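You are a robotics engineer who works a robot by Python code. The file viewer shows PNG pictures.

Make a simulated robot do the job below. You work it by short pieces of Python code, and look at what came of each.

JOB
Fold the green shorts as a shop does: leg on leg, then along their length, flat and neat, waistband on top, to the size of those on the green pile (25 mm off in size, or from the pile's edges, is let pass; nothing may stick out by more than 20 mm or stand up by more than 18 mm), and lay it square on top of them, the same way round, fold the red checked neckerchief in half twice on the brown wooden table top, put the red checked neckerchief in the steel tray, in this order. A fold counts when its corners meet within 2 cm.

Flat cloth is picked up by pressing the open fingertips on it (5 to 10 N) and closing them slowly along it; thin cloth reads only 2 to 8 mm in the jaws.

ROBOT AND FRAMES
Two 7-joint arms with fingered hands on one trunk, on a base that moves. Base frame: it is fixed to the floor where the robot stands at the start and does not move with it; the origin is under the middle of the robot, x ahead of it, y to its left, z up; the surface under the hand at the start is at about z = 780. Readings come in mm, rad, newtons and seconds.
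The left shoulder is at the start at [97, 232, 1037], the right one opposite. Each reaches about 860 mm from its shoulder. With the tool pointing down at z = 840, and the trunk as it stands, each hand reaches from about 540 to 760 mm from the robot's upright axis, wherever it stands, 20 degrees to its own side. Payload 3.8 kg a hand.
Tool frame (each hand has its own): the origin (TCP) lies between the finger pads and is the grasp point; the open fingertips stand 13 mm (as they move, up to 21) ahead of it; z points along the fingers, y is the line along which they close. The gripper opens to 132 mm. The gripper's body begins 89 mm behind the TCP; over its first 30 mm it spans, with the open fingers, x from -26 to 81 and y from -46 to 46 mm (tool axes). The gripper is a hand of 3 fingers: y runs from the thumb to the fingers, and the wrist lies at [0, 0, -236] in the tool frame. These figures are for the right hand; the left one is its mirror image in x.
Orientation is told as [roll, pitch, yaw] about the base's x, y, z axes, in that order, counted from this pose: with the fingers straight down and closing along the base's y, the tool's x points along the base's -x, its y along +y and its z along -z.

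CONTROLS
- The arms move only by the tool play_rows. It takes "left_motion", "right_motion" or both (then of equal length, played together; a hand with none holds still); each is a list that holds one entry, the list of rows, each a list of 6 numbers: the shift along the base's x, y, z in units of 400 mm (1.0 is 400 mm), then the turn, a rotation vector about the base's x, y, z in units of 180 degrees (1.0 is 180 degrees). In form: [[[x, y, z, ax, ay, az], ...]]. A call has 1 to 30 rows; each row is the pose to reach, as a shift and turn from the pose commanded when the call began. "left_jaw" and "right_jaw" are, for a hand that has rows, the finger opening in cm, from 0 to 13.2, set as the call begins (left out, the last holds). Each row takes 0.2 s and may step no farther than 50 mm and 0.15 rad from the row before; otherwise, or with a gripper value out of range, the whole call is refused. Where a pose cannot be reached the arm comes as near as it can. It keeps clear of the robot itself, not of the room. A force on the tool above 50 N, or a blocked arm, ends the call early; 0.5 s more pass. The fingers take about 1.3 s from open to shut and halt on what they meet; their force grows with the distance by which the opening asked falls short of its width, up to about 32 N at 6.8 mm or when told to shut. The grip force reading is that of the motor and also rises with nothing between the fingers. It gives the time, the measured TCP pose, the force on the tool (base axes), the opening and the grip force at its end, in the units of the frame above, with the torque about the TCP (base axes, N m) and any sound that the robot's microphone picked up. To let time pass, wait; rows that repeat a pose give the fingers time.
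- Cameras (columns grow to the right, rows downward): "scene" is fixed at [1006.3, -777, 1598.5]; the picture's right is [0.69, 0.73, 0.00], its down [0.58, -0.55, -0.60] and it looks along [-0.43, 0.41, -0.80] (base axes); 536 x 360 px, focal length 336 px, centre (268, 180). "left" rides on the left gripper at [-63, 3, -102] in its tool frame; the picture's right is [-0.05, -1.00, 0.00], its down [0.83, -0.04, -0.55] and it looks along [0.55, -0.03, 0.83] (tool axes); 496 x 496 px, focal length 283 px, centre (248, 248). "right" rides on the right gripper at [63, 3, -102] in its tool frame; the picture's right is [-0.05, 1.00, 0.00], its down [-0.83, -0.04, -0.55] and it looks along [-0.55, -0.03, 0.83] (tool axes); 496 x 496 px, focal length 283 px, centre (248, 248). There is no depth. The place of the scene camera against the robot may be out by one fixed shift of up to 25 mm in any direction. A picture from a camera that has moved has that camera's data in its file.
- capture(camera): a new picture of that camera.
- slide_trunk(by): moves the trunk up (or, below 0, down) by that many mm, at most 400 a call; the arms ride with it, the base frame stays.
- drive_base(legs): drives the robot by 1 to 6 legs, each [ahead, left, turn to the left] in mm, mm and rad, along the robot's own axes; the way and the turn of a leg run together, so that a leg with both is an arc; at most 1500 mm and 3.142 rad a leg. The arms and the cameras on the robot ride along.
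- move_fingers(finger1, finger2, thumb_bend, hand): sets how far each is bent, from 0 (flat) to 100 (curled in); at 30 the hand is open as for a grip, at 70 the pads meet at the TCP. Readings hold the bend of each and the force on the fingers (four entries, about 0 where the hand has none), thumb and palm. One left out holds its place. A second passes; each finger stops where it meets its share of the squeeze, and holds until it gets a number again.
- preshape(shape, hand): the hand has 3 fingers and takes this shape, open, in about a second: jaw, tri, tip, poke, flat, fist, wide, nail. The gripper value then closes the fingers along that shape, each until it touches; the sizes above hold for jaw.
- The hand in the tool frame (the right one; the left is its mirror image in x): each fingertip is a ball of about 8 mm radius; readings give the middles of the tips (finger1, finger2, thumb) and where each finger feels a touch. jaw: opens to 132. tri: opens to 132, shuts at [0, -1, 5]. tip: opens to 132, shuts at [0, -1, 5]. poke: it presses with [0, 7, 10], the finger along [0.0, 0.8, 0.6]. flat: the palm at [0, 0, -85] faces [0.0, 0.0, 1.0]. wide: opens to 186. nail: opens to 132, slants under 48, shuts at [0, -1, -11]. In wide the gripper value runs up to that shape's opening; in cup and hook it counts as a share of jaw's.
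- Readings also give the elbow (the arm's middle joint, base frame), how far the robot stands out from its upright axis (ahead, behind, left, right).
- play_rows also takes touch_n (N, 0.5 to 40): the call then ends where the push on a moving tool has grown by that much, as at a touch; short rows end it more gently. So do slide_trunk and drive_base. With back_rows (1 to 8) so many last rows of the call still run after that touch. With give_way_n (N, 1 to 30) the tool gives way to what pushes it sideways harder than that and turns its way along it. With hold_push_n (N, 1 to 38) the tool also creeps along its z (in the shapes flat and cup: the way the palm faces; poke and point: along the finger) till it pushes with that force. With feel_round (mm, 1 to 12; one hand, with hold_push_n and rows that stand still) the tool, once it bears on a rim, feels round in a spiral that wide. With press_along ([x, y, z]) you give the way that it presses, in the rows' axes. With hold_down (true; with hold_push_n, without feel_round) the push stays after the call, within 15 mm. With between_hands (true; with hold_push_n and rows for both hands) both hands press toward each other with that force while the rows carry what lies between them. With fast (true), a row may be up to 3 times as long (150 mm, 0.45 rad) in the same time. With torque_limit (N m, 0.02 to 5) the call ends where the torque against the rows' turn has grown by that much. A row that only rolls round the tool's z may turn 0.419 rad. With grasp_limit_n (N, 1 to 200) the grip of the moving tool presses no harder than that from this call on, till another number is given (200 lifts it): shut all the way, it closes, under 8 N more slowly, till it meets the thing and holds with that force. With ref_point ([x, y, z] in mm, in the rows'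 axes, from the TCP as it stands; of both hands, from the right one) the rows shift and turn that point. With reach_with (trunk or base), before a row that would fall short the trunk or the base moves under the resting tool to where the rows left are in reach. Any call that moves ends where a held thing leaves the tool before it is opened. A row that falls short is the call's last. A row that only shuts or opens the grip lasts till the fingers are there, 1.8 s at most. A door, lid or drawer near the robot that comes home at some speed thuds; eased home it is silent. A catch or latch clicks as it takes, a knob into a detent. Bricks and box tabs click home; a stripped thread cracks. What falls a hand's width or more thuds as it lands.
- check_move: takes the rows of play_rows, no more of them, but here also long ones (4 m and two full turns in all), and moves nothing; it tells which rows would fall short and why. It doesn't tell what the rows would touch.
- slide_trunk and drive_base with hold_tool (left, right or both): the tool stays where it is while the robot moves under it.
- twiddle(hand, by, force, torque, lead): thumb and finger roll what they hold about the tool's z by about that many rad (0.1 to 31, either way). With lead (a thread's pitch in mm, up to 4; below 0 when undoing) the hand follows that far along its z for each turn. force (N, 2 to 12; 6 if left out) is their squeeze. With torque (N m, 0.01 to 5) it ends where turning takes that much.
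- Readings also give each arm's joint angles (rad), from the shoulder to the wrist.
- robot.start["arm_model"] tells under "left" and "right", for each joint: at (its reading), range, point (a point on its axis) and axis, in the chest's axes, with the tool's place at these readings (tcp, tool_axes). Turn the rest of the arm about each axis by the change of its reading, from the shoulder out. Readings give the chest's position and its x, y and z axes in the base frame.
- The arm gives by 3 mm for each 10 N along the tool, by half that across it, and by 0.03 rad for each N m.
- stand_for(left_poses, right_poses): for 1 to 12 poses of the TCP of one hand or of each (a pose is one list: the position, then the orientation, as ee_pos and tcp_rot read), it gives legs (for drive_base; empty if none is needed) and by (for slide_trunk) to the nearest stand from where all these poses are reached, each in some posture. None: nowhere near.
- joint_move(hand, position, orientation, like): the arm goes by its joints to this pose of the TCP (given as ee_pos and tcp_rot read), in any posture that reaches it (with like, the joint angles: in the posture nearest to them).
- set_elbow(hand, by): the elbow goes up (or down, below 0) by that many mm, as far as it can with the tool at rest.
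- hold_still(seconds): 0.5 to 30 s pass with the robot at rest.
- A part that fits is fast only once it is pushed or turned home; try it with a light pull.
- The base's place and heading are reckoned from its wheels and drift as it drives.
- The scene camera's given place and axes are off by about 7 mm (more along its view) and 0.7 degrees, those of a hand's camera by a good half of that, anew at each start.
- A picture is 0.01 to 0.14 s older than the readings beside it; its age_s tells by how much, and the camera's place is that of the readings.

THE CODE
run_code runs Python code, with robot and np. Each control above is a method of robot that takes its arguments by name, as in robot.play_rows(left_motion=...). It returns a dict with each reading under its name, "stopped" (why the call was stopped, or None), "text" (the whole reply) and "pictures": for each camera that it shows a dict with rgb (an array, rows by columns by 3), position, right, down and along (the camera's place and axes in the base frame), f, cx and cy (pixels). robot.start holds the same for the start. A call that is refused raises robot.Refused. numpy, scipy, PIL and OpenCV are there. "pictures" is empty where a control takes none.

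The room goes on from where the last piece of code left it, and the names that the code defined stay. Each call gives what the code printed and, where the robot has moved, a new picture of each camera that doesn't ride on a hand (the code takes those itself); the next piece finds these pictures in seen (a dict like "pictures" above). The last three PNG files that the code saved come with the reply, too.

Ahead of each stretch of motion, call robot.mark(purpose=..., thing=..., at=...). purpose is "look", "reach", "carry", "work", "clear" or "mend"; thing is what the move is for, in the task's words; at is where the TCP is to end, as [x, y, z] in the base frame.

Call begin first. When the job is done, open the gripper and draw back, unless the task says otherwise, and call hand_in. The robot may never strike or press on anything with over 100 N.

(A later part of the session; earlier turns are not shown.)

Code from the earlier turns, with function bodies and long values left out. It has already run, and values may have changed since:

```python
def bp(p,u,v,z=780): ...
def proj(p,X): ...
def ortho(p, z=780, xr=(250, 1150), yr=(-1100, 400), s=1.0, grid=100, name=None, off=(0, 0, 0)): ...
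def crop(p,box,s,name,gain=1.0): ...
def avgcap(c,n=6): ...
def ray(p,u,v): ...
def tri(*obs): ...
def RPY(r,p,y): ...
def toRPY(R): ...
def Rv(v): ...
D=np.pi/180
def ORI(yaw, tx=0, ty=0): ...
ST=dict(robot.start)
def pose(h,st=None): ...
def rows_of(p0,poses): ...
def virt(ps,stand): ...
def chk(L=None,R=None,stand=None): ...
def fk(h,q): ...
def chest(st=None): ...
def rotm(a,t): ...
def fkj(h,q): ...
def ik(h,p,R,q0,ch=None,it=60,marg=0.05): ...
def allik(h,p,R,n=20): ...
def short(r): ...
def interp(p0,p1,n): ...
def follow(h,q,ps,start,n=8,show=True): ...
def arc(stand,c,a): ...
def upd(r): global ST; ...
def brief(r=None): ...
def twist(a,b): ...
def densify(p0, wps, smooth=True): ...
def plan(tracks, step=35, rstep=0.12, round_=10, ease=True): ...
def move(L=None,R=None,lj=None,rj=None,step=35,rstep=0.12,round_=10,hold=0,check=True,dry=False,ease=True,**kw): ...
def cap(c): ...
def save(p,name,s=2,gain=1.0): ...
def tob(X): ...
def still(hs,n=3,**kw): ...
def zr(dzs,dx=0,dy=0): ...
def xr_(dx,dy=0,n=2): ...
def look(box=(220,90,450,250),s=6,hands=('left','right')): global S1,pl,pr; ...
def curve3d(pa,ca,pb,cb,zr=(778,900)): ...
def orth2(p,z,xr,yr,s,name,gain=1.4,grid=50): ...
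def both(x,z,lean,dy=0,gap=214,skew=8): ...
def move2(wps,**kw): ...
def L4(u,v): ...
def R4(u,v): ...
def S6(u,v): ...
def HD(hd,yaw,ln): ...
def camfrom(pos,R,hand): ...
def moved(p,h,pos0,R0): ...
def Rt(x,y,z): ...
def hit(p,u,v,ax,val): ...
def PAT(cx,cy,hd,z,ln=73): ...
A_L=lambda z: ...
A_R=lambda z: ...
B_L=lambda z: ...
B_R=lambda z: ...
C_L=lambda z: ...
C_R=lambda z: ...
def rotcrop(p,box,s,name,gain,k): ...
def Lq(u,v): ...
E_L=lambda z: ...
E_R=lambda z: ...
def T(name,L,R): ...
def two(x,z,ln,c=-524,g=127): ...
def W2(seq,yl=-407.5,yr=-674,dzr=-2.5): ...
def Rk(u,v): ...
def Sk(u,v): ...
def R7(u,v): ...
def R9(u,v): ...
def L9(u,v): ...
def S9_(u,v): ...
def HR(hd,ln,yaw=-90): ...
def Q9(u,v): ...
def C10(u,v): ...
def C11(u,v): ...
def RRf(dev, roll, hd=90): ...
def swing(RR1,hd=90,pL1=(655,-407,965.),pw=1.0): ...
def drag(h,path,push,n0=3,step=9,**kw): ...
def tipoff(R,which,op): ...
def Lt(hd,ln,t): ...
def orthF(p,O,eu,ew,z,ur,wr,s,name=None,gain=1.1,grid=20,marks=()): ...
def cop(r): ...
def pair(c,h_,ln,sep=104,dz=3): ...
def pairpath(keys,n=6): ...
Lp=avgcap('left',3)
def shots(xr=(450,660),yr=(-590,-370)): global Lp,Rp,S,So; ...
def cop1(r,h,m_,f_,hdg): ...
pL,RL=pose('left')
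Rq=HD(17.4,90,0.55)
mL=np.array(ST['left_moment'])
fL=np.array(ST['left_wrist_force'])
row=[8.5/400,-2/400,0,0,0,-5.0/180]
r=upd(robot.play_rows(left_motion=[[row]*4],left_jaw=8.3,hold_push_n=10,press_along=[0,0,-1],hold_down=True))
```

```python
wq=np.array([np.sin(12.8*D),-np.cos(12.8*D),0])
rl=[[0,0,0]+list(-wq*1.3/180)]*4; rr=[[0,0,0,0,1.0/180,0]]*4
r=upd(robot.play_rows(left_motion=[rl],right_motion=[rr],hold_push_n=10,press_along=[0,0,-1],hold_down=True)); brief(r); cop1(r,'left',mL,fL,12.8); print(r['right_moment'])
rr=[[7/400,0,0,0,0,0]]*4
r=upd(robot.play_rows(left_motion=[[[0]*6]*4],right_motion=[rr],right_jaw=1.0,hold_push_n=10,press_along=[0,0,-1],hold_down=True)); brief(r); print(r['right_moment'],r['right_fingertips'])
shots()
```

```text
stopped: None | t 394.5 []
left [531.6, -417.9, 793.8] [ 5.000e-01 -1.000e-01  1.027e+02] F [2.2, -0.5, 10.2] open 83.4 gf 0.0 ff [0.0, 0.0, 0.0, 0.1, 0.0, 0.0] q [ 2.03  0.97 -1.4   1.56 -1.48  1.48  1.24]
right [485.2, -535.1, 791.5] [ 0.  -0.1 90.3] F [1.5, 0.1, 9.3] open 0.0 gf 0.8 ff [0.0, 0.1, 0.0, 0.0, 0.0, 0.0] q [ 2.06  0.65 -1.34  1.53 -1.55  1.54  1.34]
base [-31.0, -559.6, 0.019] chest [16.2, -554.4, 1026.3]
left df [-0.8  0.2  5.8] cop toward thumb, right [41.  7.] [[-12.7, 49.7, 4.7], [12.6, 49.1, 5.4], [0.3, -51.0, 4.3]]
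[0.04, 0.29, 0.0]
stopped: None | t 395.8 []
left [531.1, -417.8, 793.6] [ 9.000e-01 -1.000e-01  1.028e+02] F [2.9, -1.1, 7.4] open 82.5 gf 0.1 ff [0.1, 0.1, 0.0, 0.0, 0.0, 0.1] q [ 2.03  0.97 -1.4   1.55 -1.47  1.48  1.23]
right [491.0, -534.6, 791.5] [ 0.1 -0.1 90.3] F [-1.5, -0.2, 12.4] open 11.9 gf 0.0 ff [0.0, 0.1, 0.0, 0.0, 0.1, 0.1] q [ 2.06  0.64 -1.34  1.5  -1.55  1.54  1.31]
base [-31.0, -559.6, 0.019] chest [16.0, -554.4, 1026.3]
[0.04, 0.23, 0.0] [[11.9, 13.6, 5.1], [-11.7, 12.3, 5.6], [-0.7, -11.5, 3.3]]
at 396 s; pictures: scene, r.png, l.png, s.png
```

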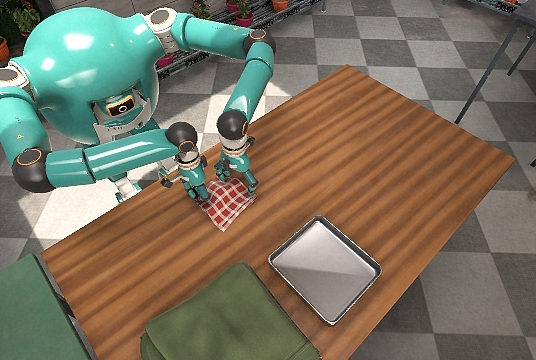

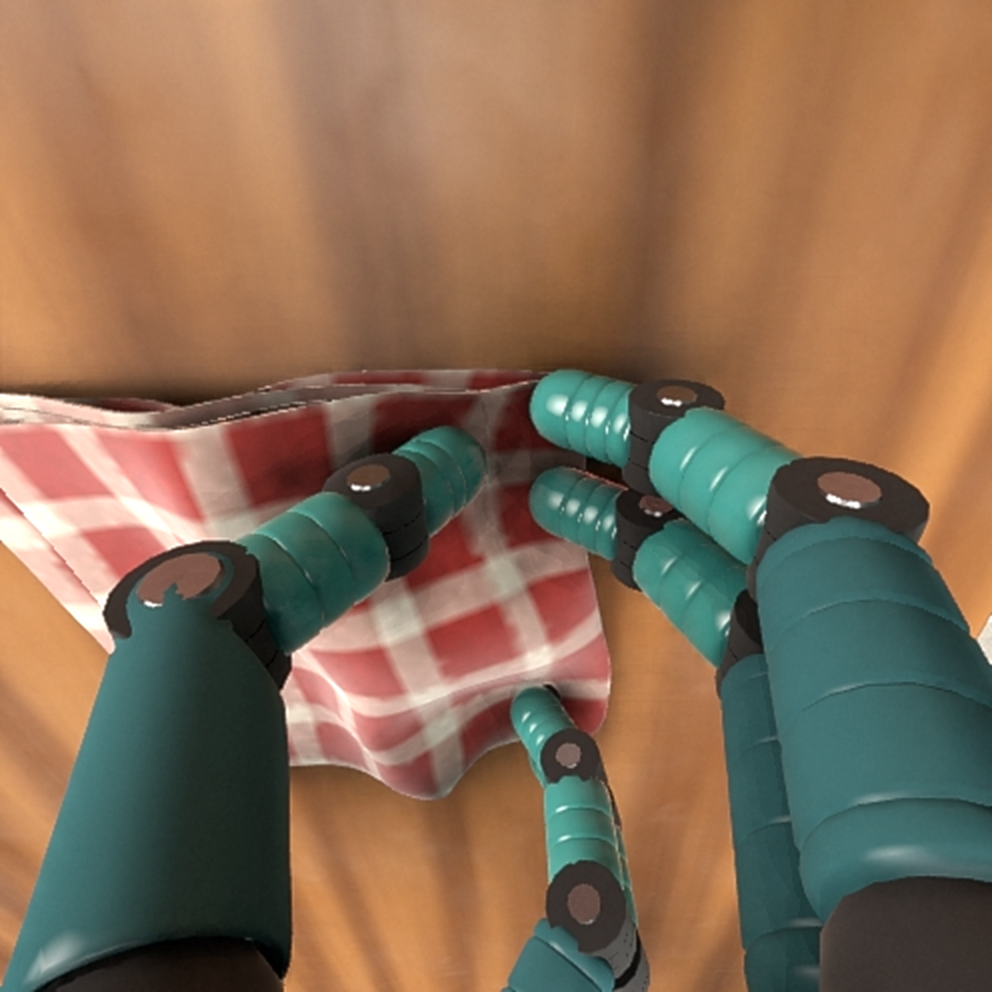

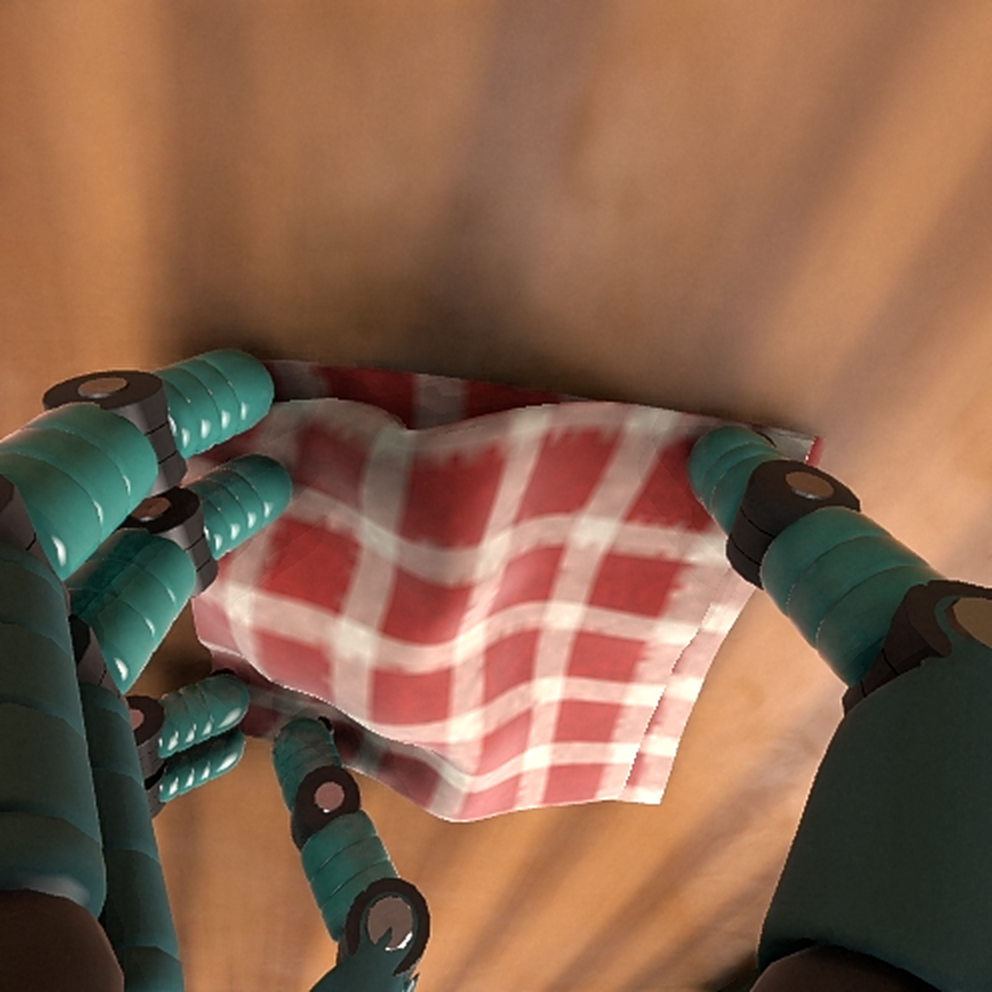

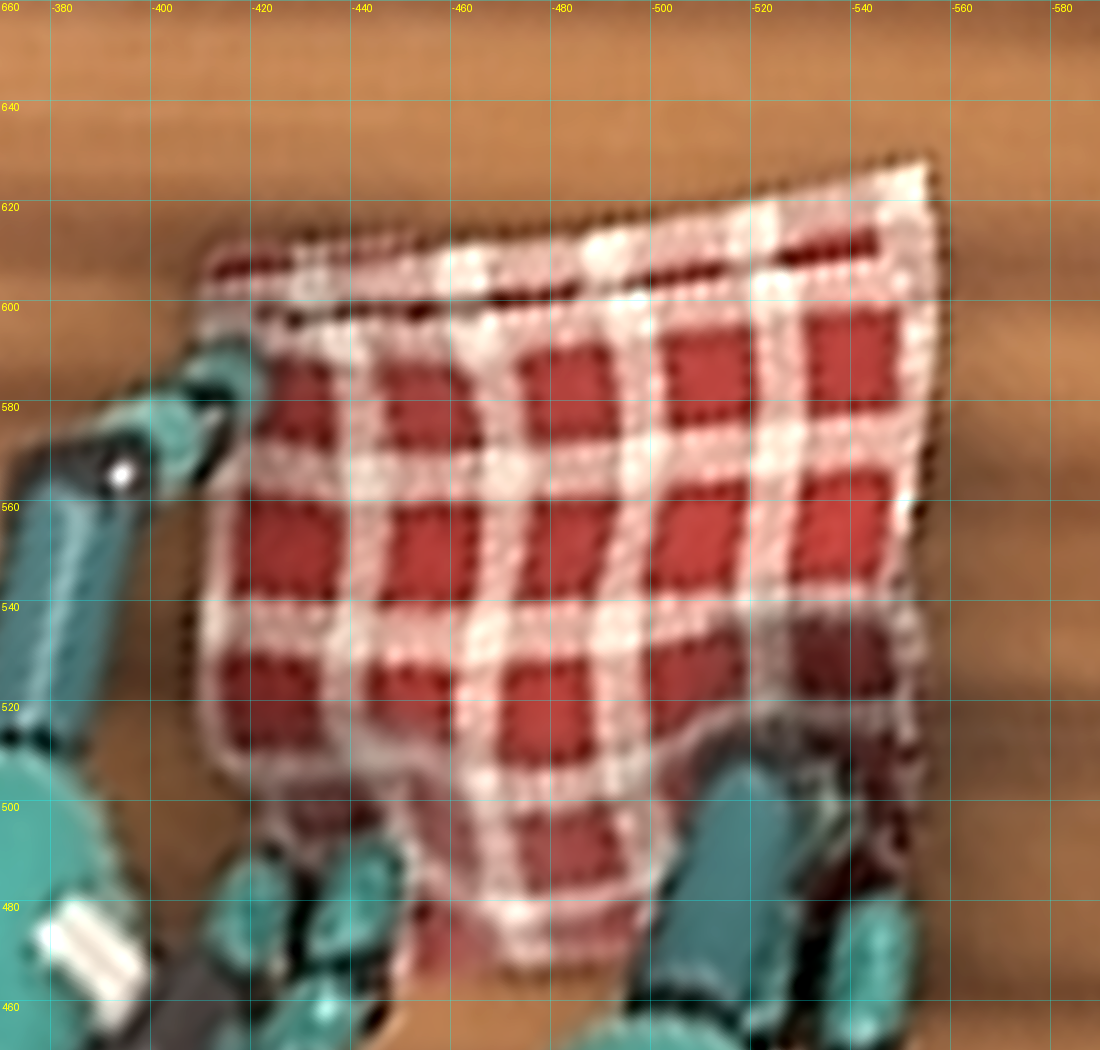

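```python
uq=np.array([np.cos(12.8*D),np.sin(12.8*D),0])
rl=[list(-uq*7/400)+[0,0,0]]*4; rr=[[-4/400,0,0,0,0,0]]+[[-9/400,0,0,0,0,0]]*3
robot.mark(purpose='work',thing='red checked neckerchief',at=[524,-419,794])
r=upd(robot.play_rows(left_motion=[rl],right_motion=[rr],left_jaw=9.7,hold_push_n=10,press_along=[0,0,-1],hold_down=True)); brief(r); cop1(r,'left',mL,fL,12.8)
shots(xr=(440,650))
```

```text
stopped: None | t 397.3 []
left [525.6, -419.7, 793.9] [ 2.000e-01 -1.000e-01  1.028e+02] F [4.1, -0.4, 10.6] open 96.8 gf 13.0 ff [0.1, 0.0, 0.0, 0.0, 0.0, 0.1] q [ 2.03  0.98 -1.4   1.59 -1.48  1.48  1.26]
right [484.0, -534.7, 790.0] [ 0.  -0.1 90.2] F [1.8, -1.1, 10.8] open 5.7 gf 1.2 ff [0.0, 0.0, 0.1, 0.0, 0.1, 0.0] q [ 2.05  0.65 -1.34  1.53 -1.55  1.53  1.34]
base [-30.9, -559.6, 0.019] chest [16.4, -554.4, 1026.4]
left df [1.1 0.3 6.2] cop toward thumb, right [50.  6.] [[-12.5, 49.8, 6.2], [12.5, 54.8, 6.6], [-0.9, -50.9, 5.0]]
at 398 s; pictures: scene, r.png, l.png, s.png
```

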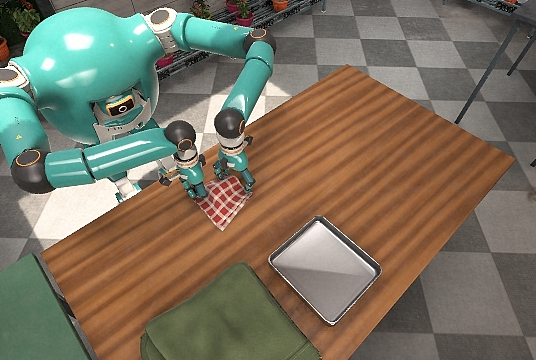

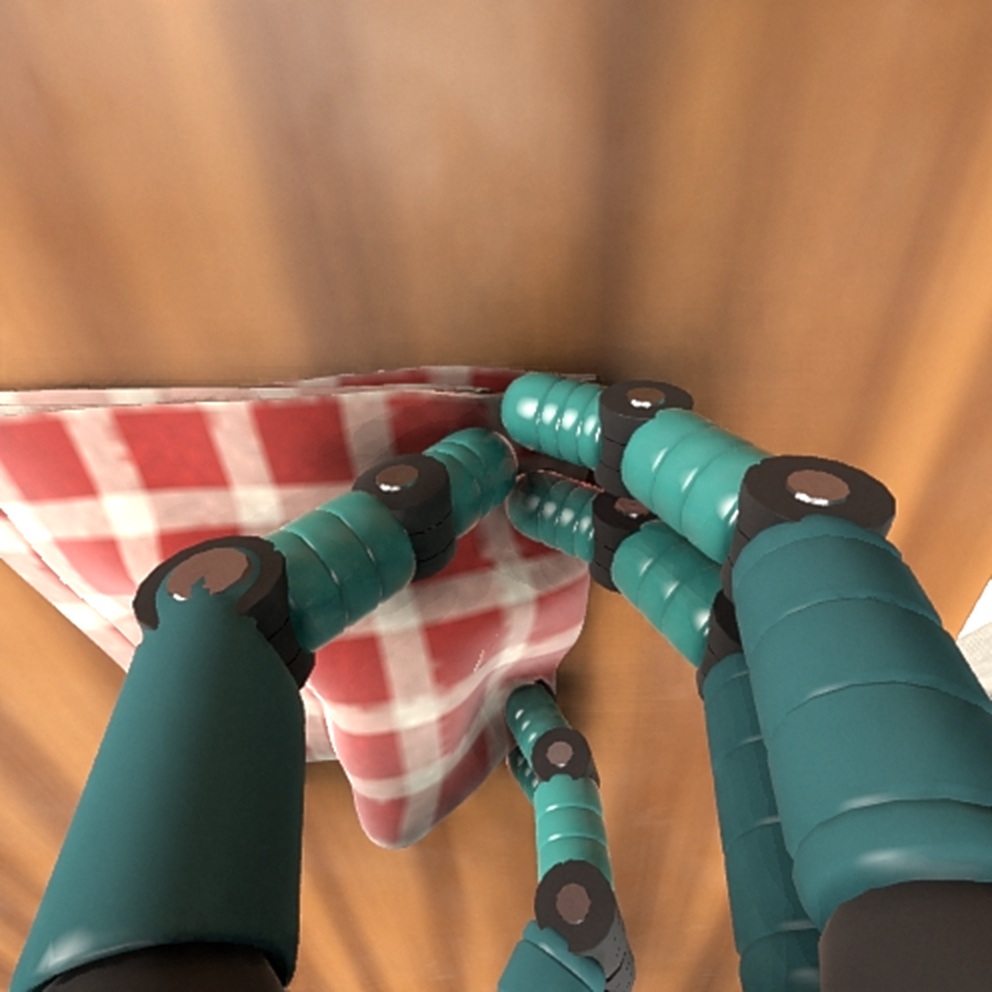

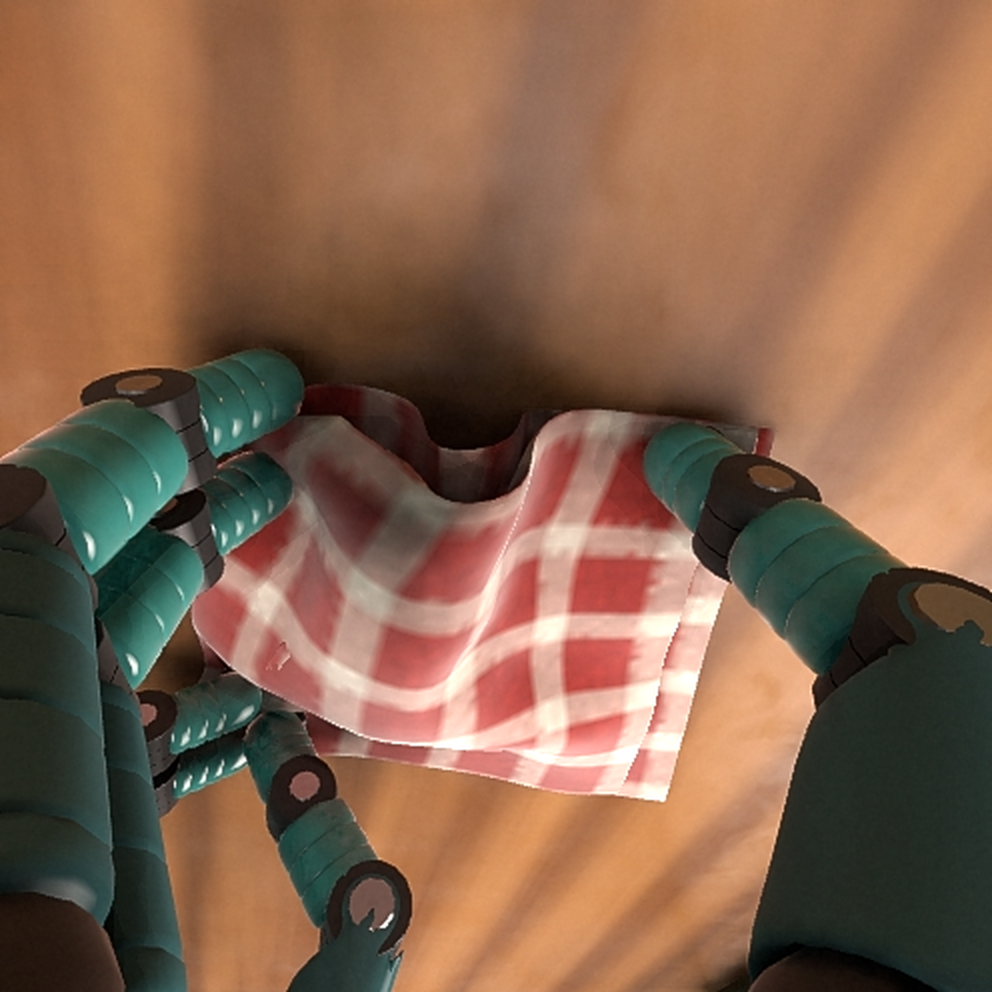

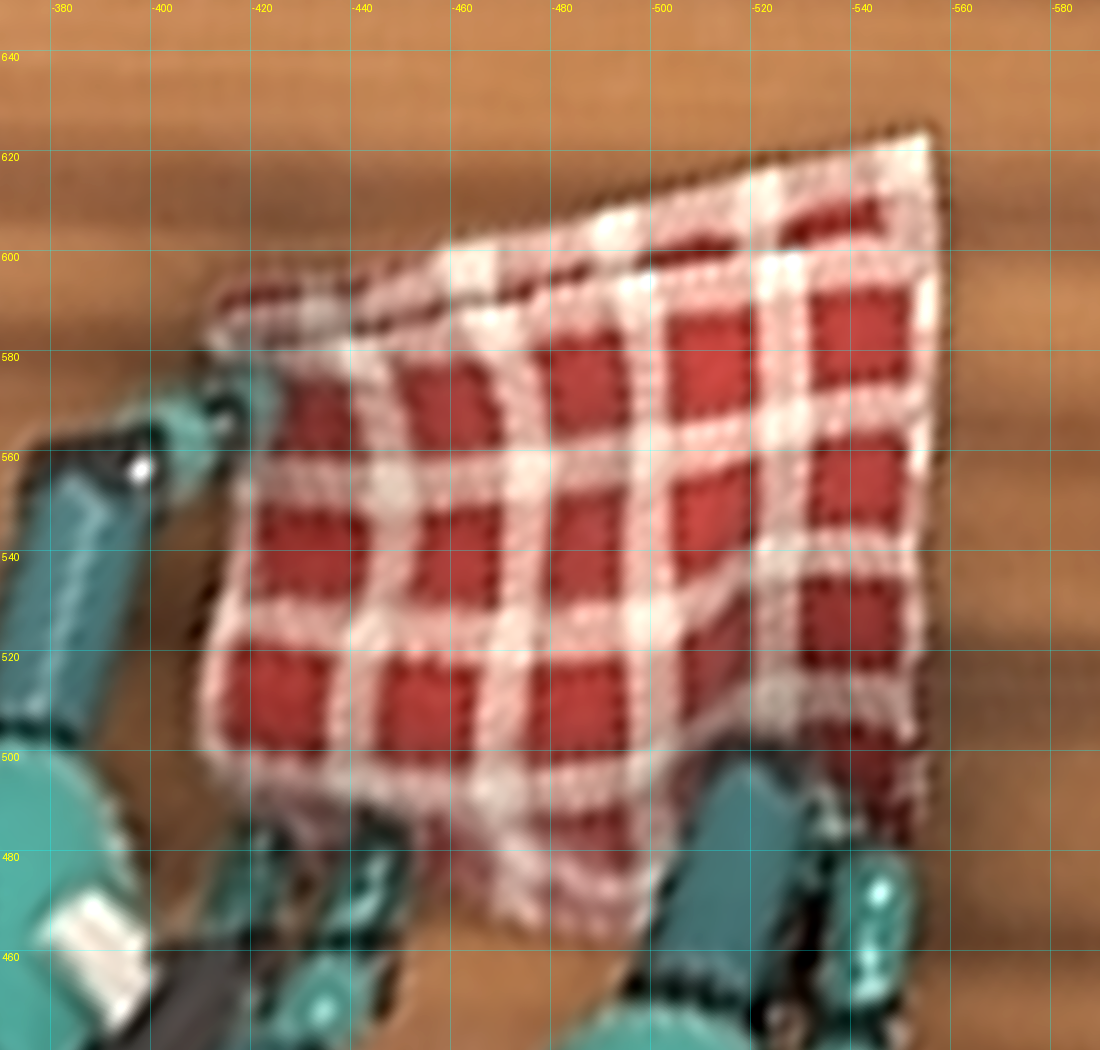

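```python
robot.mark(purpose='mend',thing='red checked neckerchief',at=[526,-419,794])
r=upd(robot.play_rows(left_motion=[[[0]*6]*4],left_jaw=10.2,hold_push_n=7,press_along=[0,0,-1])); brief(r); cop1(r,'left',mL,fL,12.8); print(r['right_fingertips'])
Lp=cap('left'); save(Lp,'l.png',2,1.3)
```

```text
stopped: None | t 399.7 []
left [525.3, -419.4, 792.8] [  0.4  -0.2 102.7] F [4.1, -0.4, 7.8] open 103.8 gf 0.0 ff [0.1, 0.0, 0.0, 0.0, 0.0, 0.1] q [ 2.03  0.98 -1.4   1.59 -1.48  1.48  1.26]
right [483.6, -534.7, 790.5] [ 0.1  0.  90.3] F [0.5, -0.3, 10.0] open 4.4 gf 1.0 ff [0.1, 0.1, 0.1, 0.1, 0.0, 0.0] q [ 2.05  0.65 -1.34  1.53 -1.55  1.54  1.34]
base [-30.9, -559.6, 0.019] chest [16.4, -554.4, 1026.3]
left df [1.1 0.3 3.4] cop toward thumb, right [90. 17.] [[-11.6, 59.3, 6.4], [12.3, 58.8, 5.3], [-0.6, -62.0, 3.6]]
[[11.4, 7.8, 3.8], [-11.4, 7.9, 4.9], [-0.1, -6.4, 1.7]]
at 400 s; pictures: scene, l.png
```

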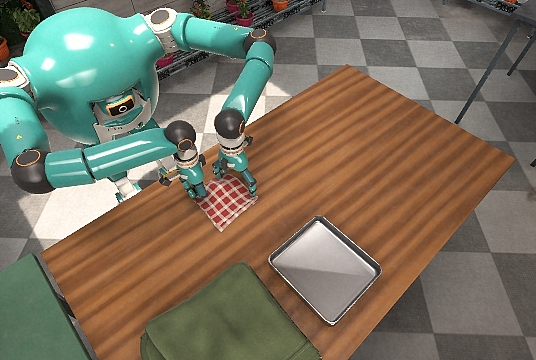

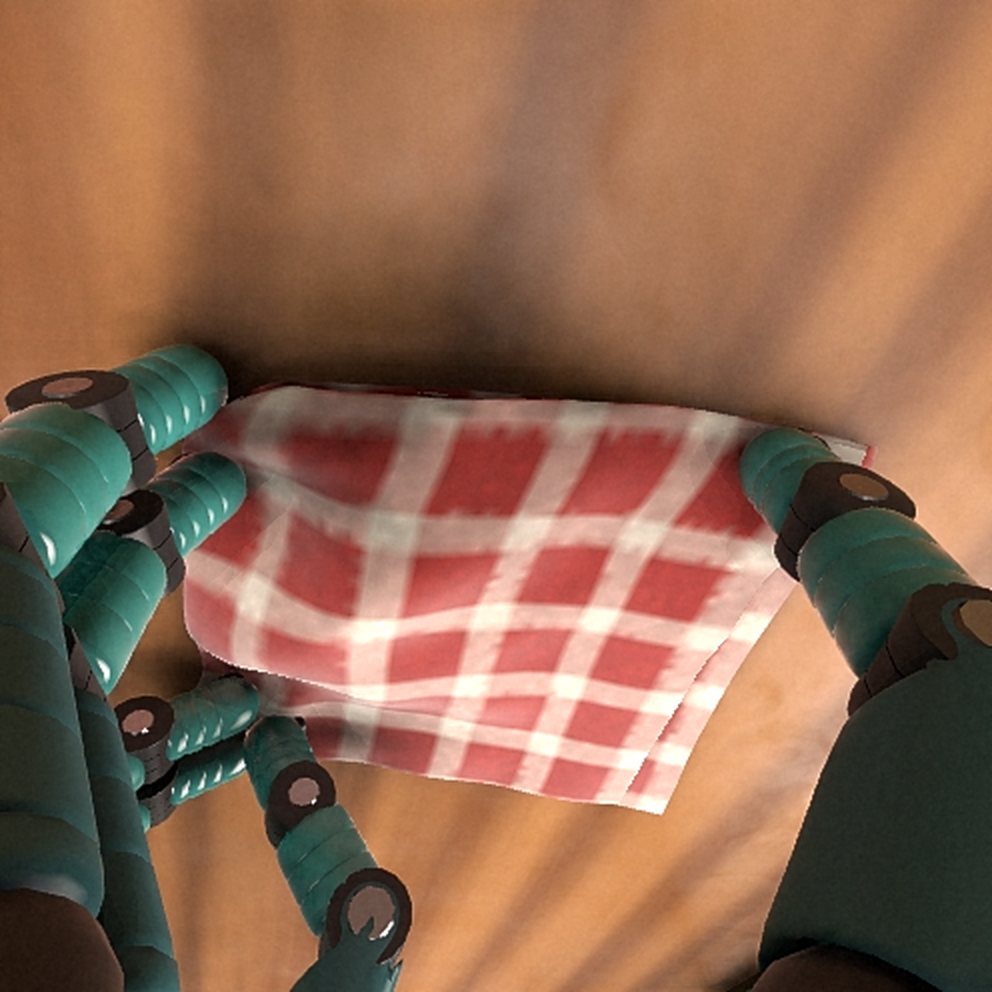

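```python
pL,RL=pose('left'); pR,RR=pose('right')
robot.mark(purpose='clear',thing='red checked neckerchief',at=[520,-548,850])
r=move(L=[(pL+[0,0,30],RL),(np.array([535,-415,862.]),HD(6,90,0))],R=[(pR+[0,0,30],RR),(np.array([525,-560,850.]),HD(0,90,0))],step=22,round_=8)
shots(xr=(440,650))
```

```text
stopped: stopped in row 3 (right hand): the held thing left the tool; the commanded pose is now the measured one | t 400.8 []
left [525.7, -419.1, 808.7] [  0.7  -0.2 102.9] F [3.3, -0.9, 3.2] open 102.3 gf 0.0 ff [0.0, 0.0, 0.0, 0.1, 0.1, 0.1] q [ 2.05  0.99 -1.39  1.58 -1.46  1.51  1.26]
right [485.0, -535.5, 806.0] [ 0.3  0.  90.2] F [1.7, 0.0, 1.6] open 9.7 gf 0.2 ff [0.0, 0.0, 0.0, 0.0, 0.0, 0.1] q [ 2.08  0.66 -1.32  1.53 -1.53  1.56  1.34]
base [-30.9, -559.6, 0.019] chest [17.6, -554.1, 1026.2]
at 401 s; pictures: scene, r.png, l.png, s.png
```

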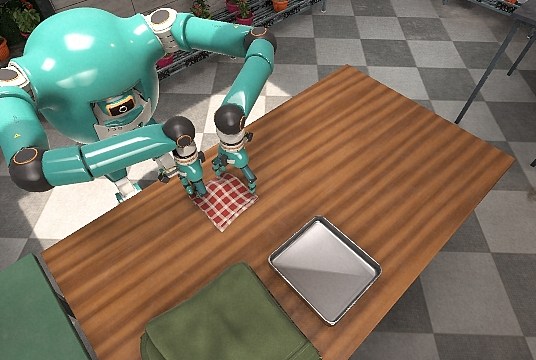

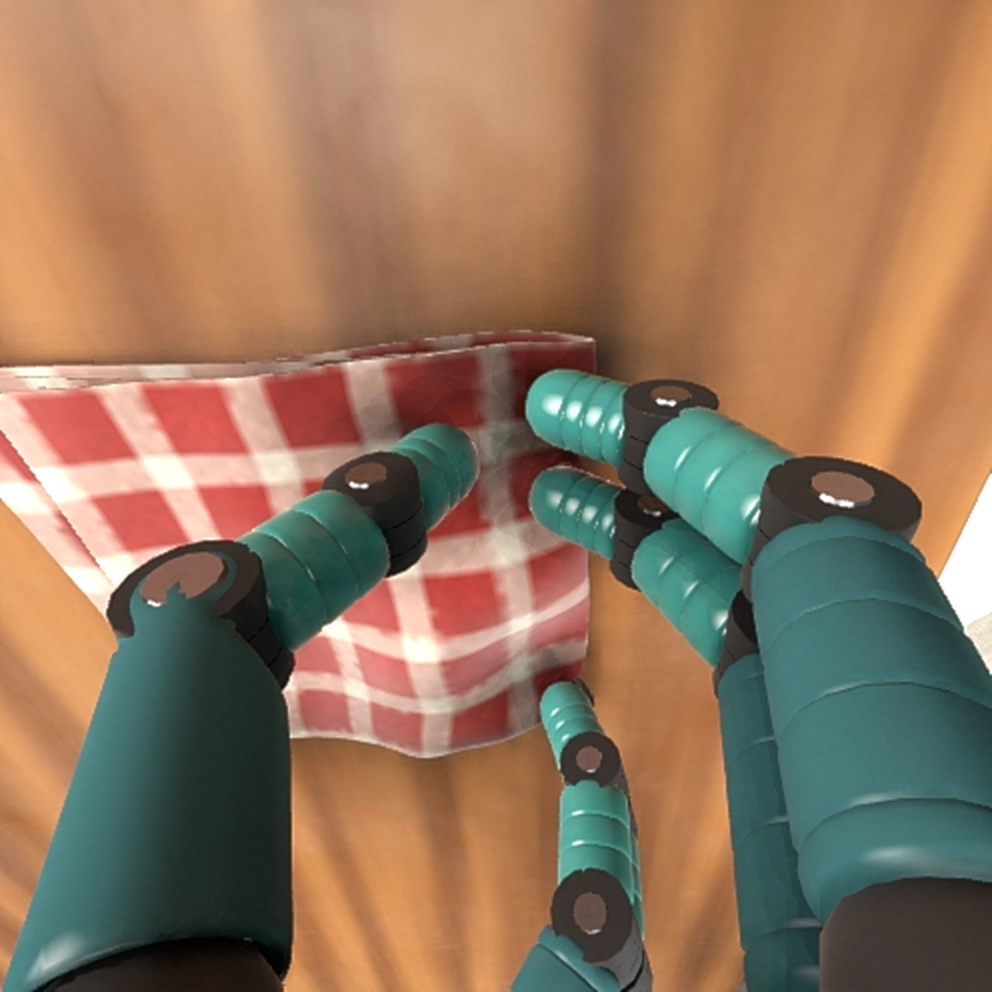

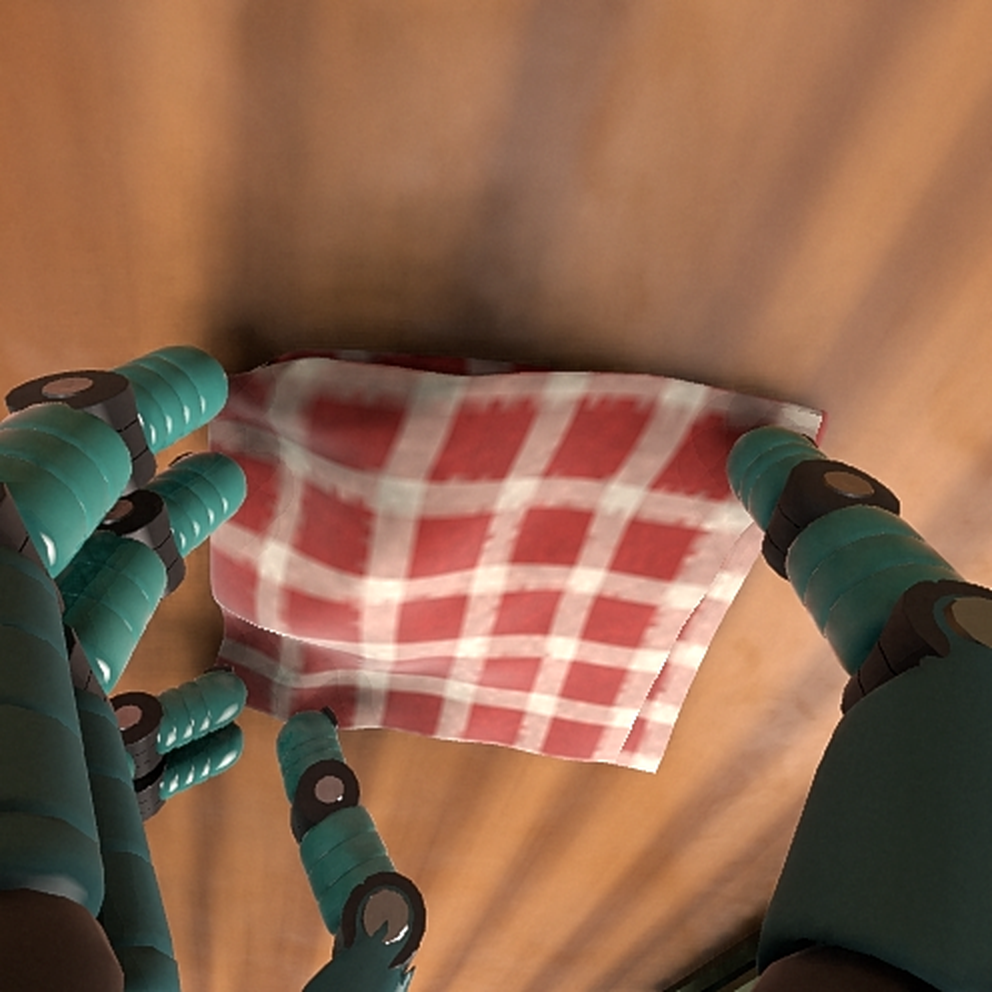

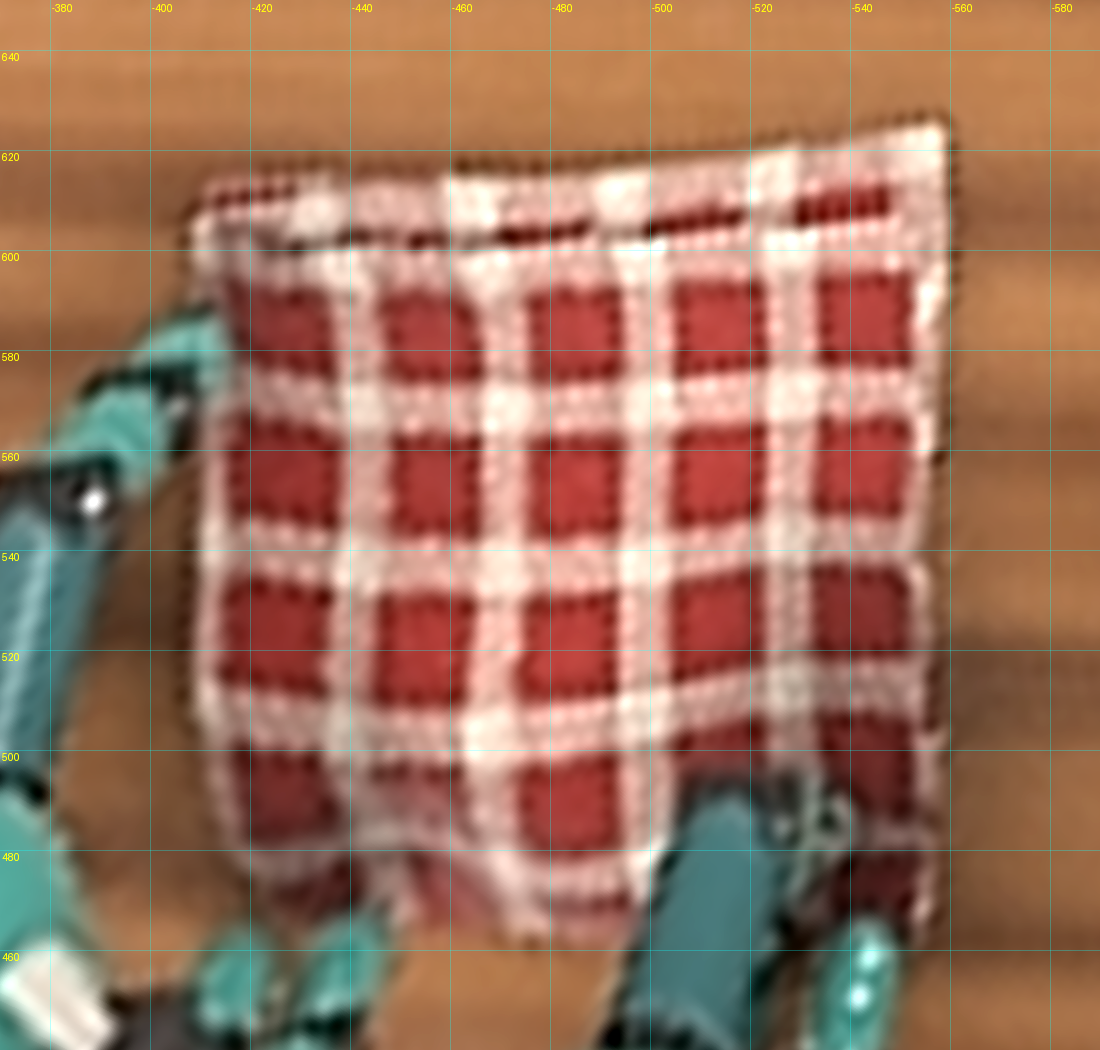

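```python
shots()
print(pose('left')[0],pose('right')[0])
```

```text
[ 525.7 -419.1  808.7] [ 485.  -535.5  806. ]
at 401 s; pictures: r.png, l.png, s.png
```

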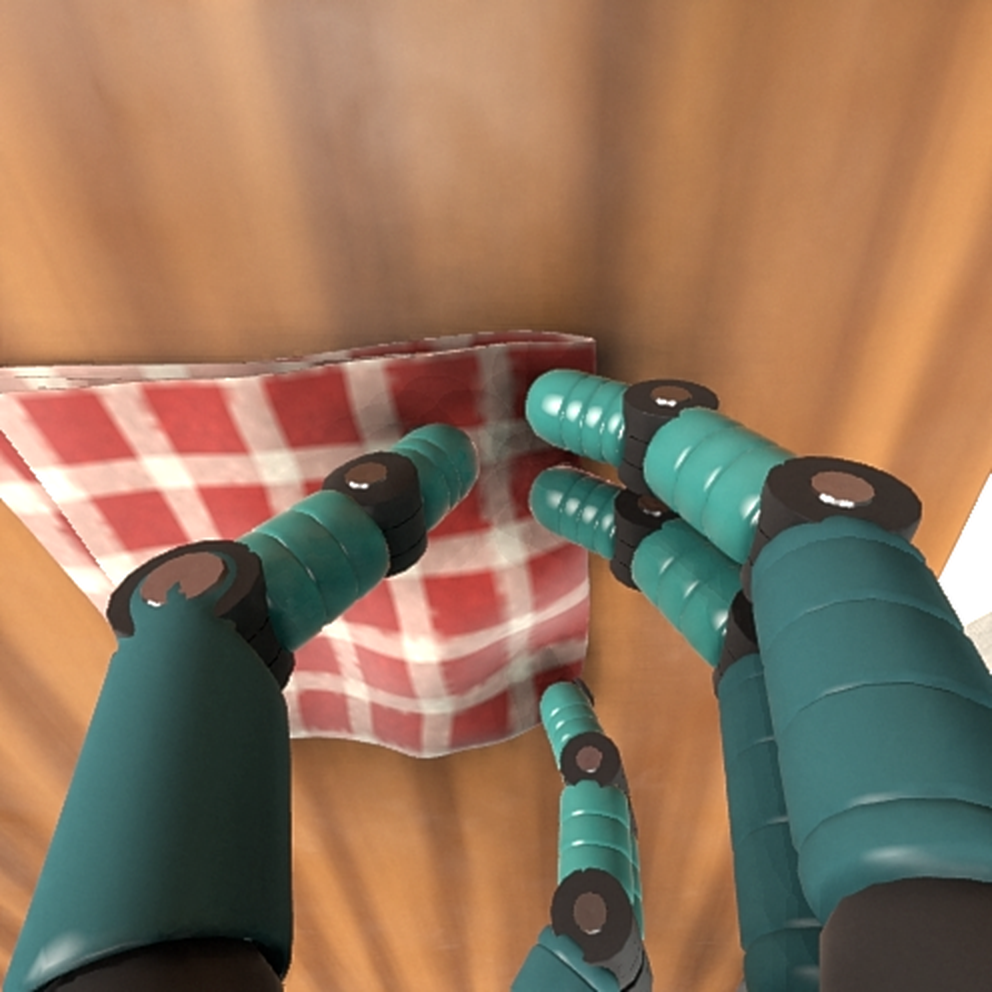

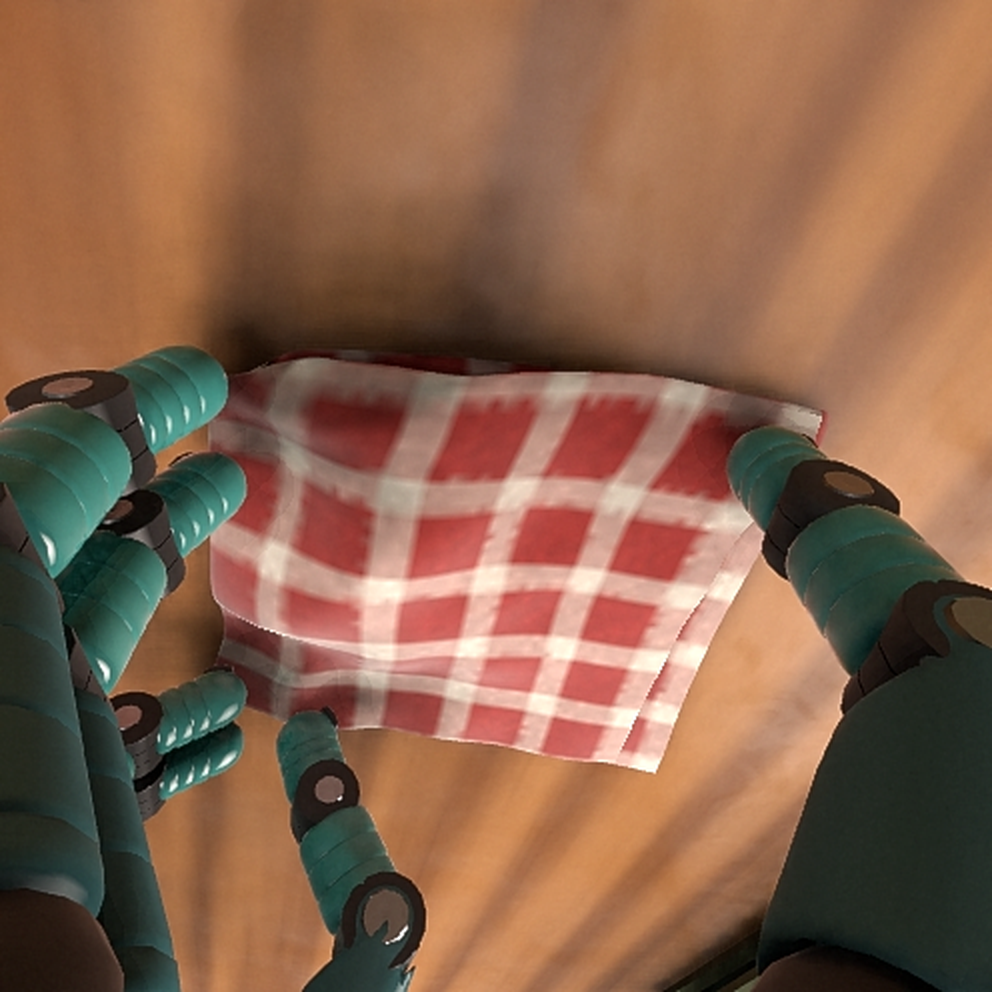

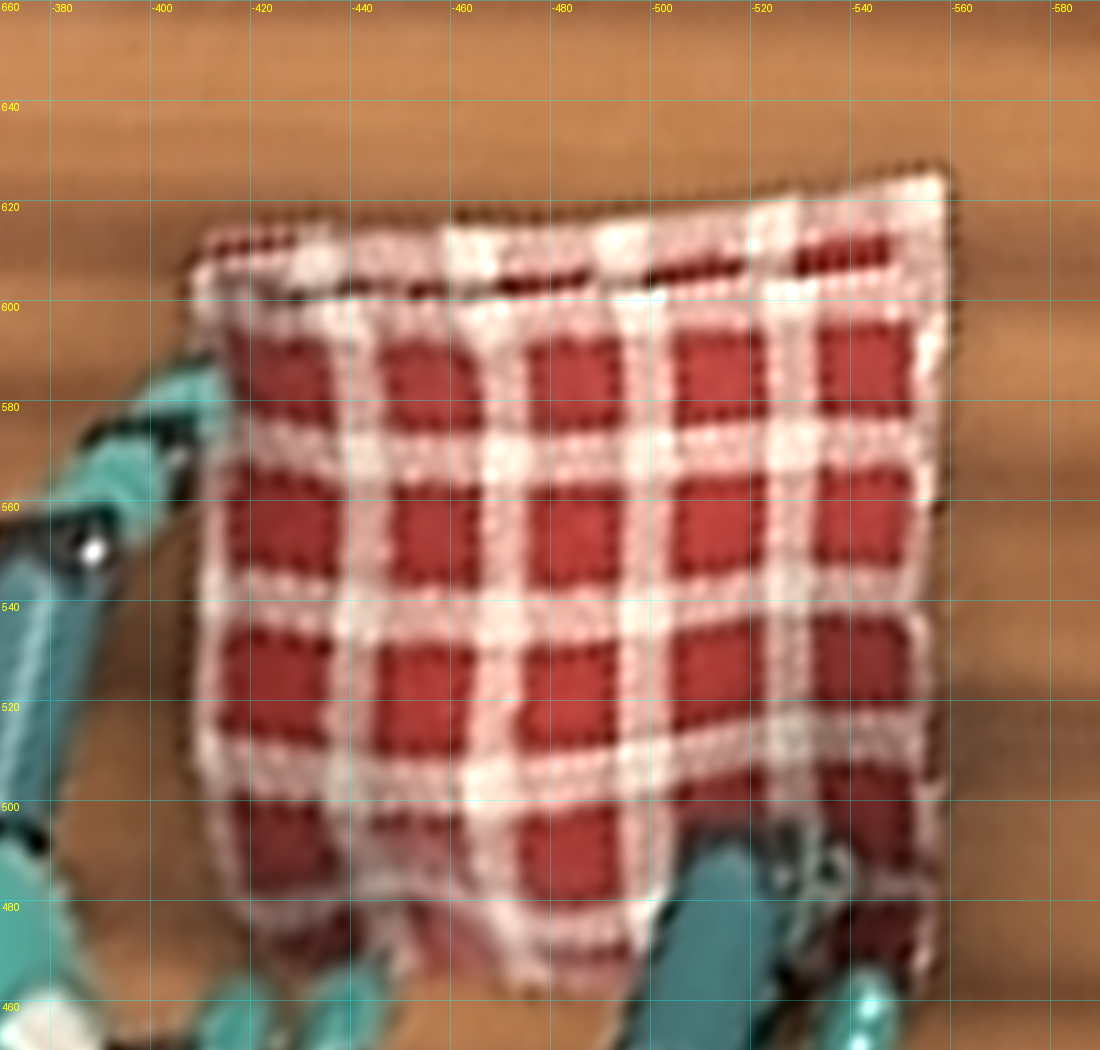

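```python
Rp=avgcap('right',8); Lp=avgcap('left',8)
crop(Rp,(160,145,320,205),8,'a.png',1.6)
crop(Rp,(0,160,160,260),8,'b.png',1.1)
crop(Lp,(270,320,370,400),10,'c.png',1.0)
print(Rp['position'],Lp['position'])
```

```text
[ 482.8 -598.3  908. ] [ 509.4 -358.9  911.4]
at 401 s; pictures: a.png, b.png, c.png
```

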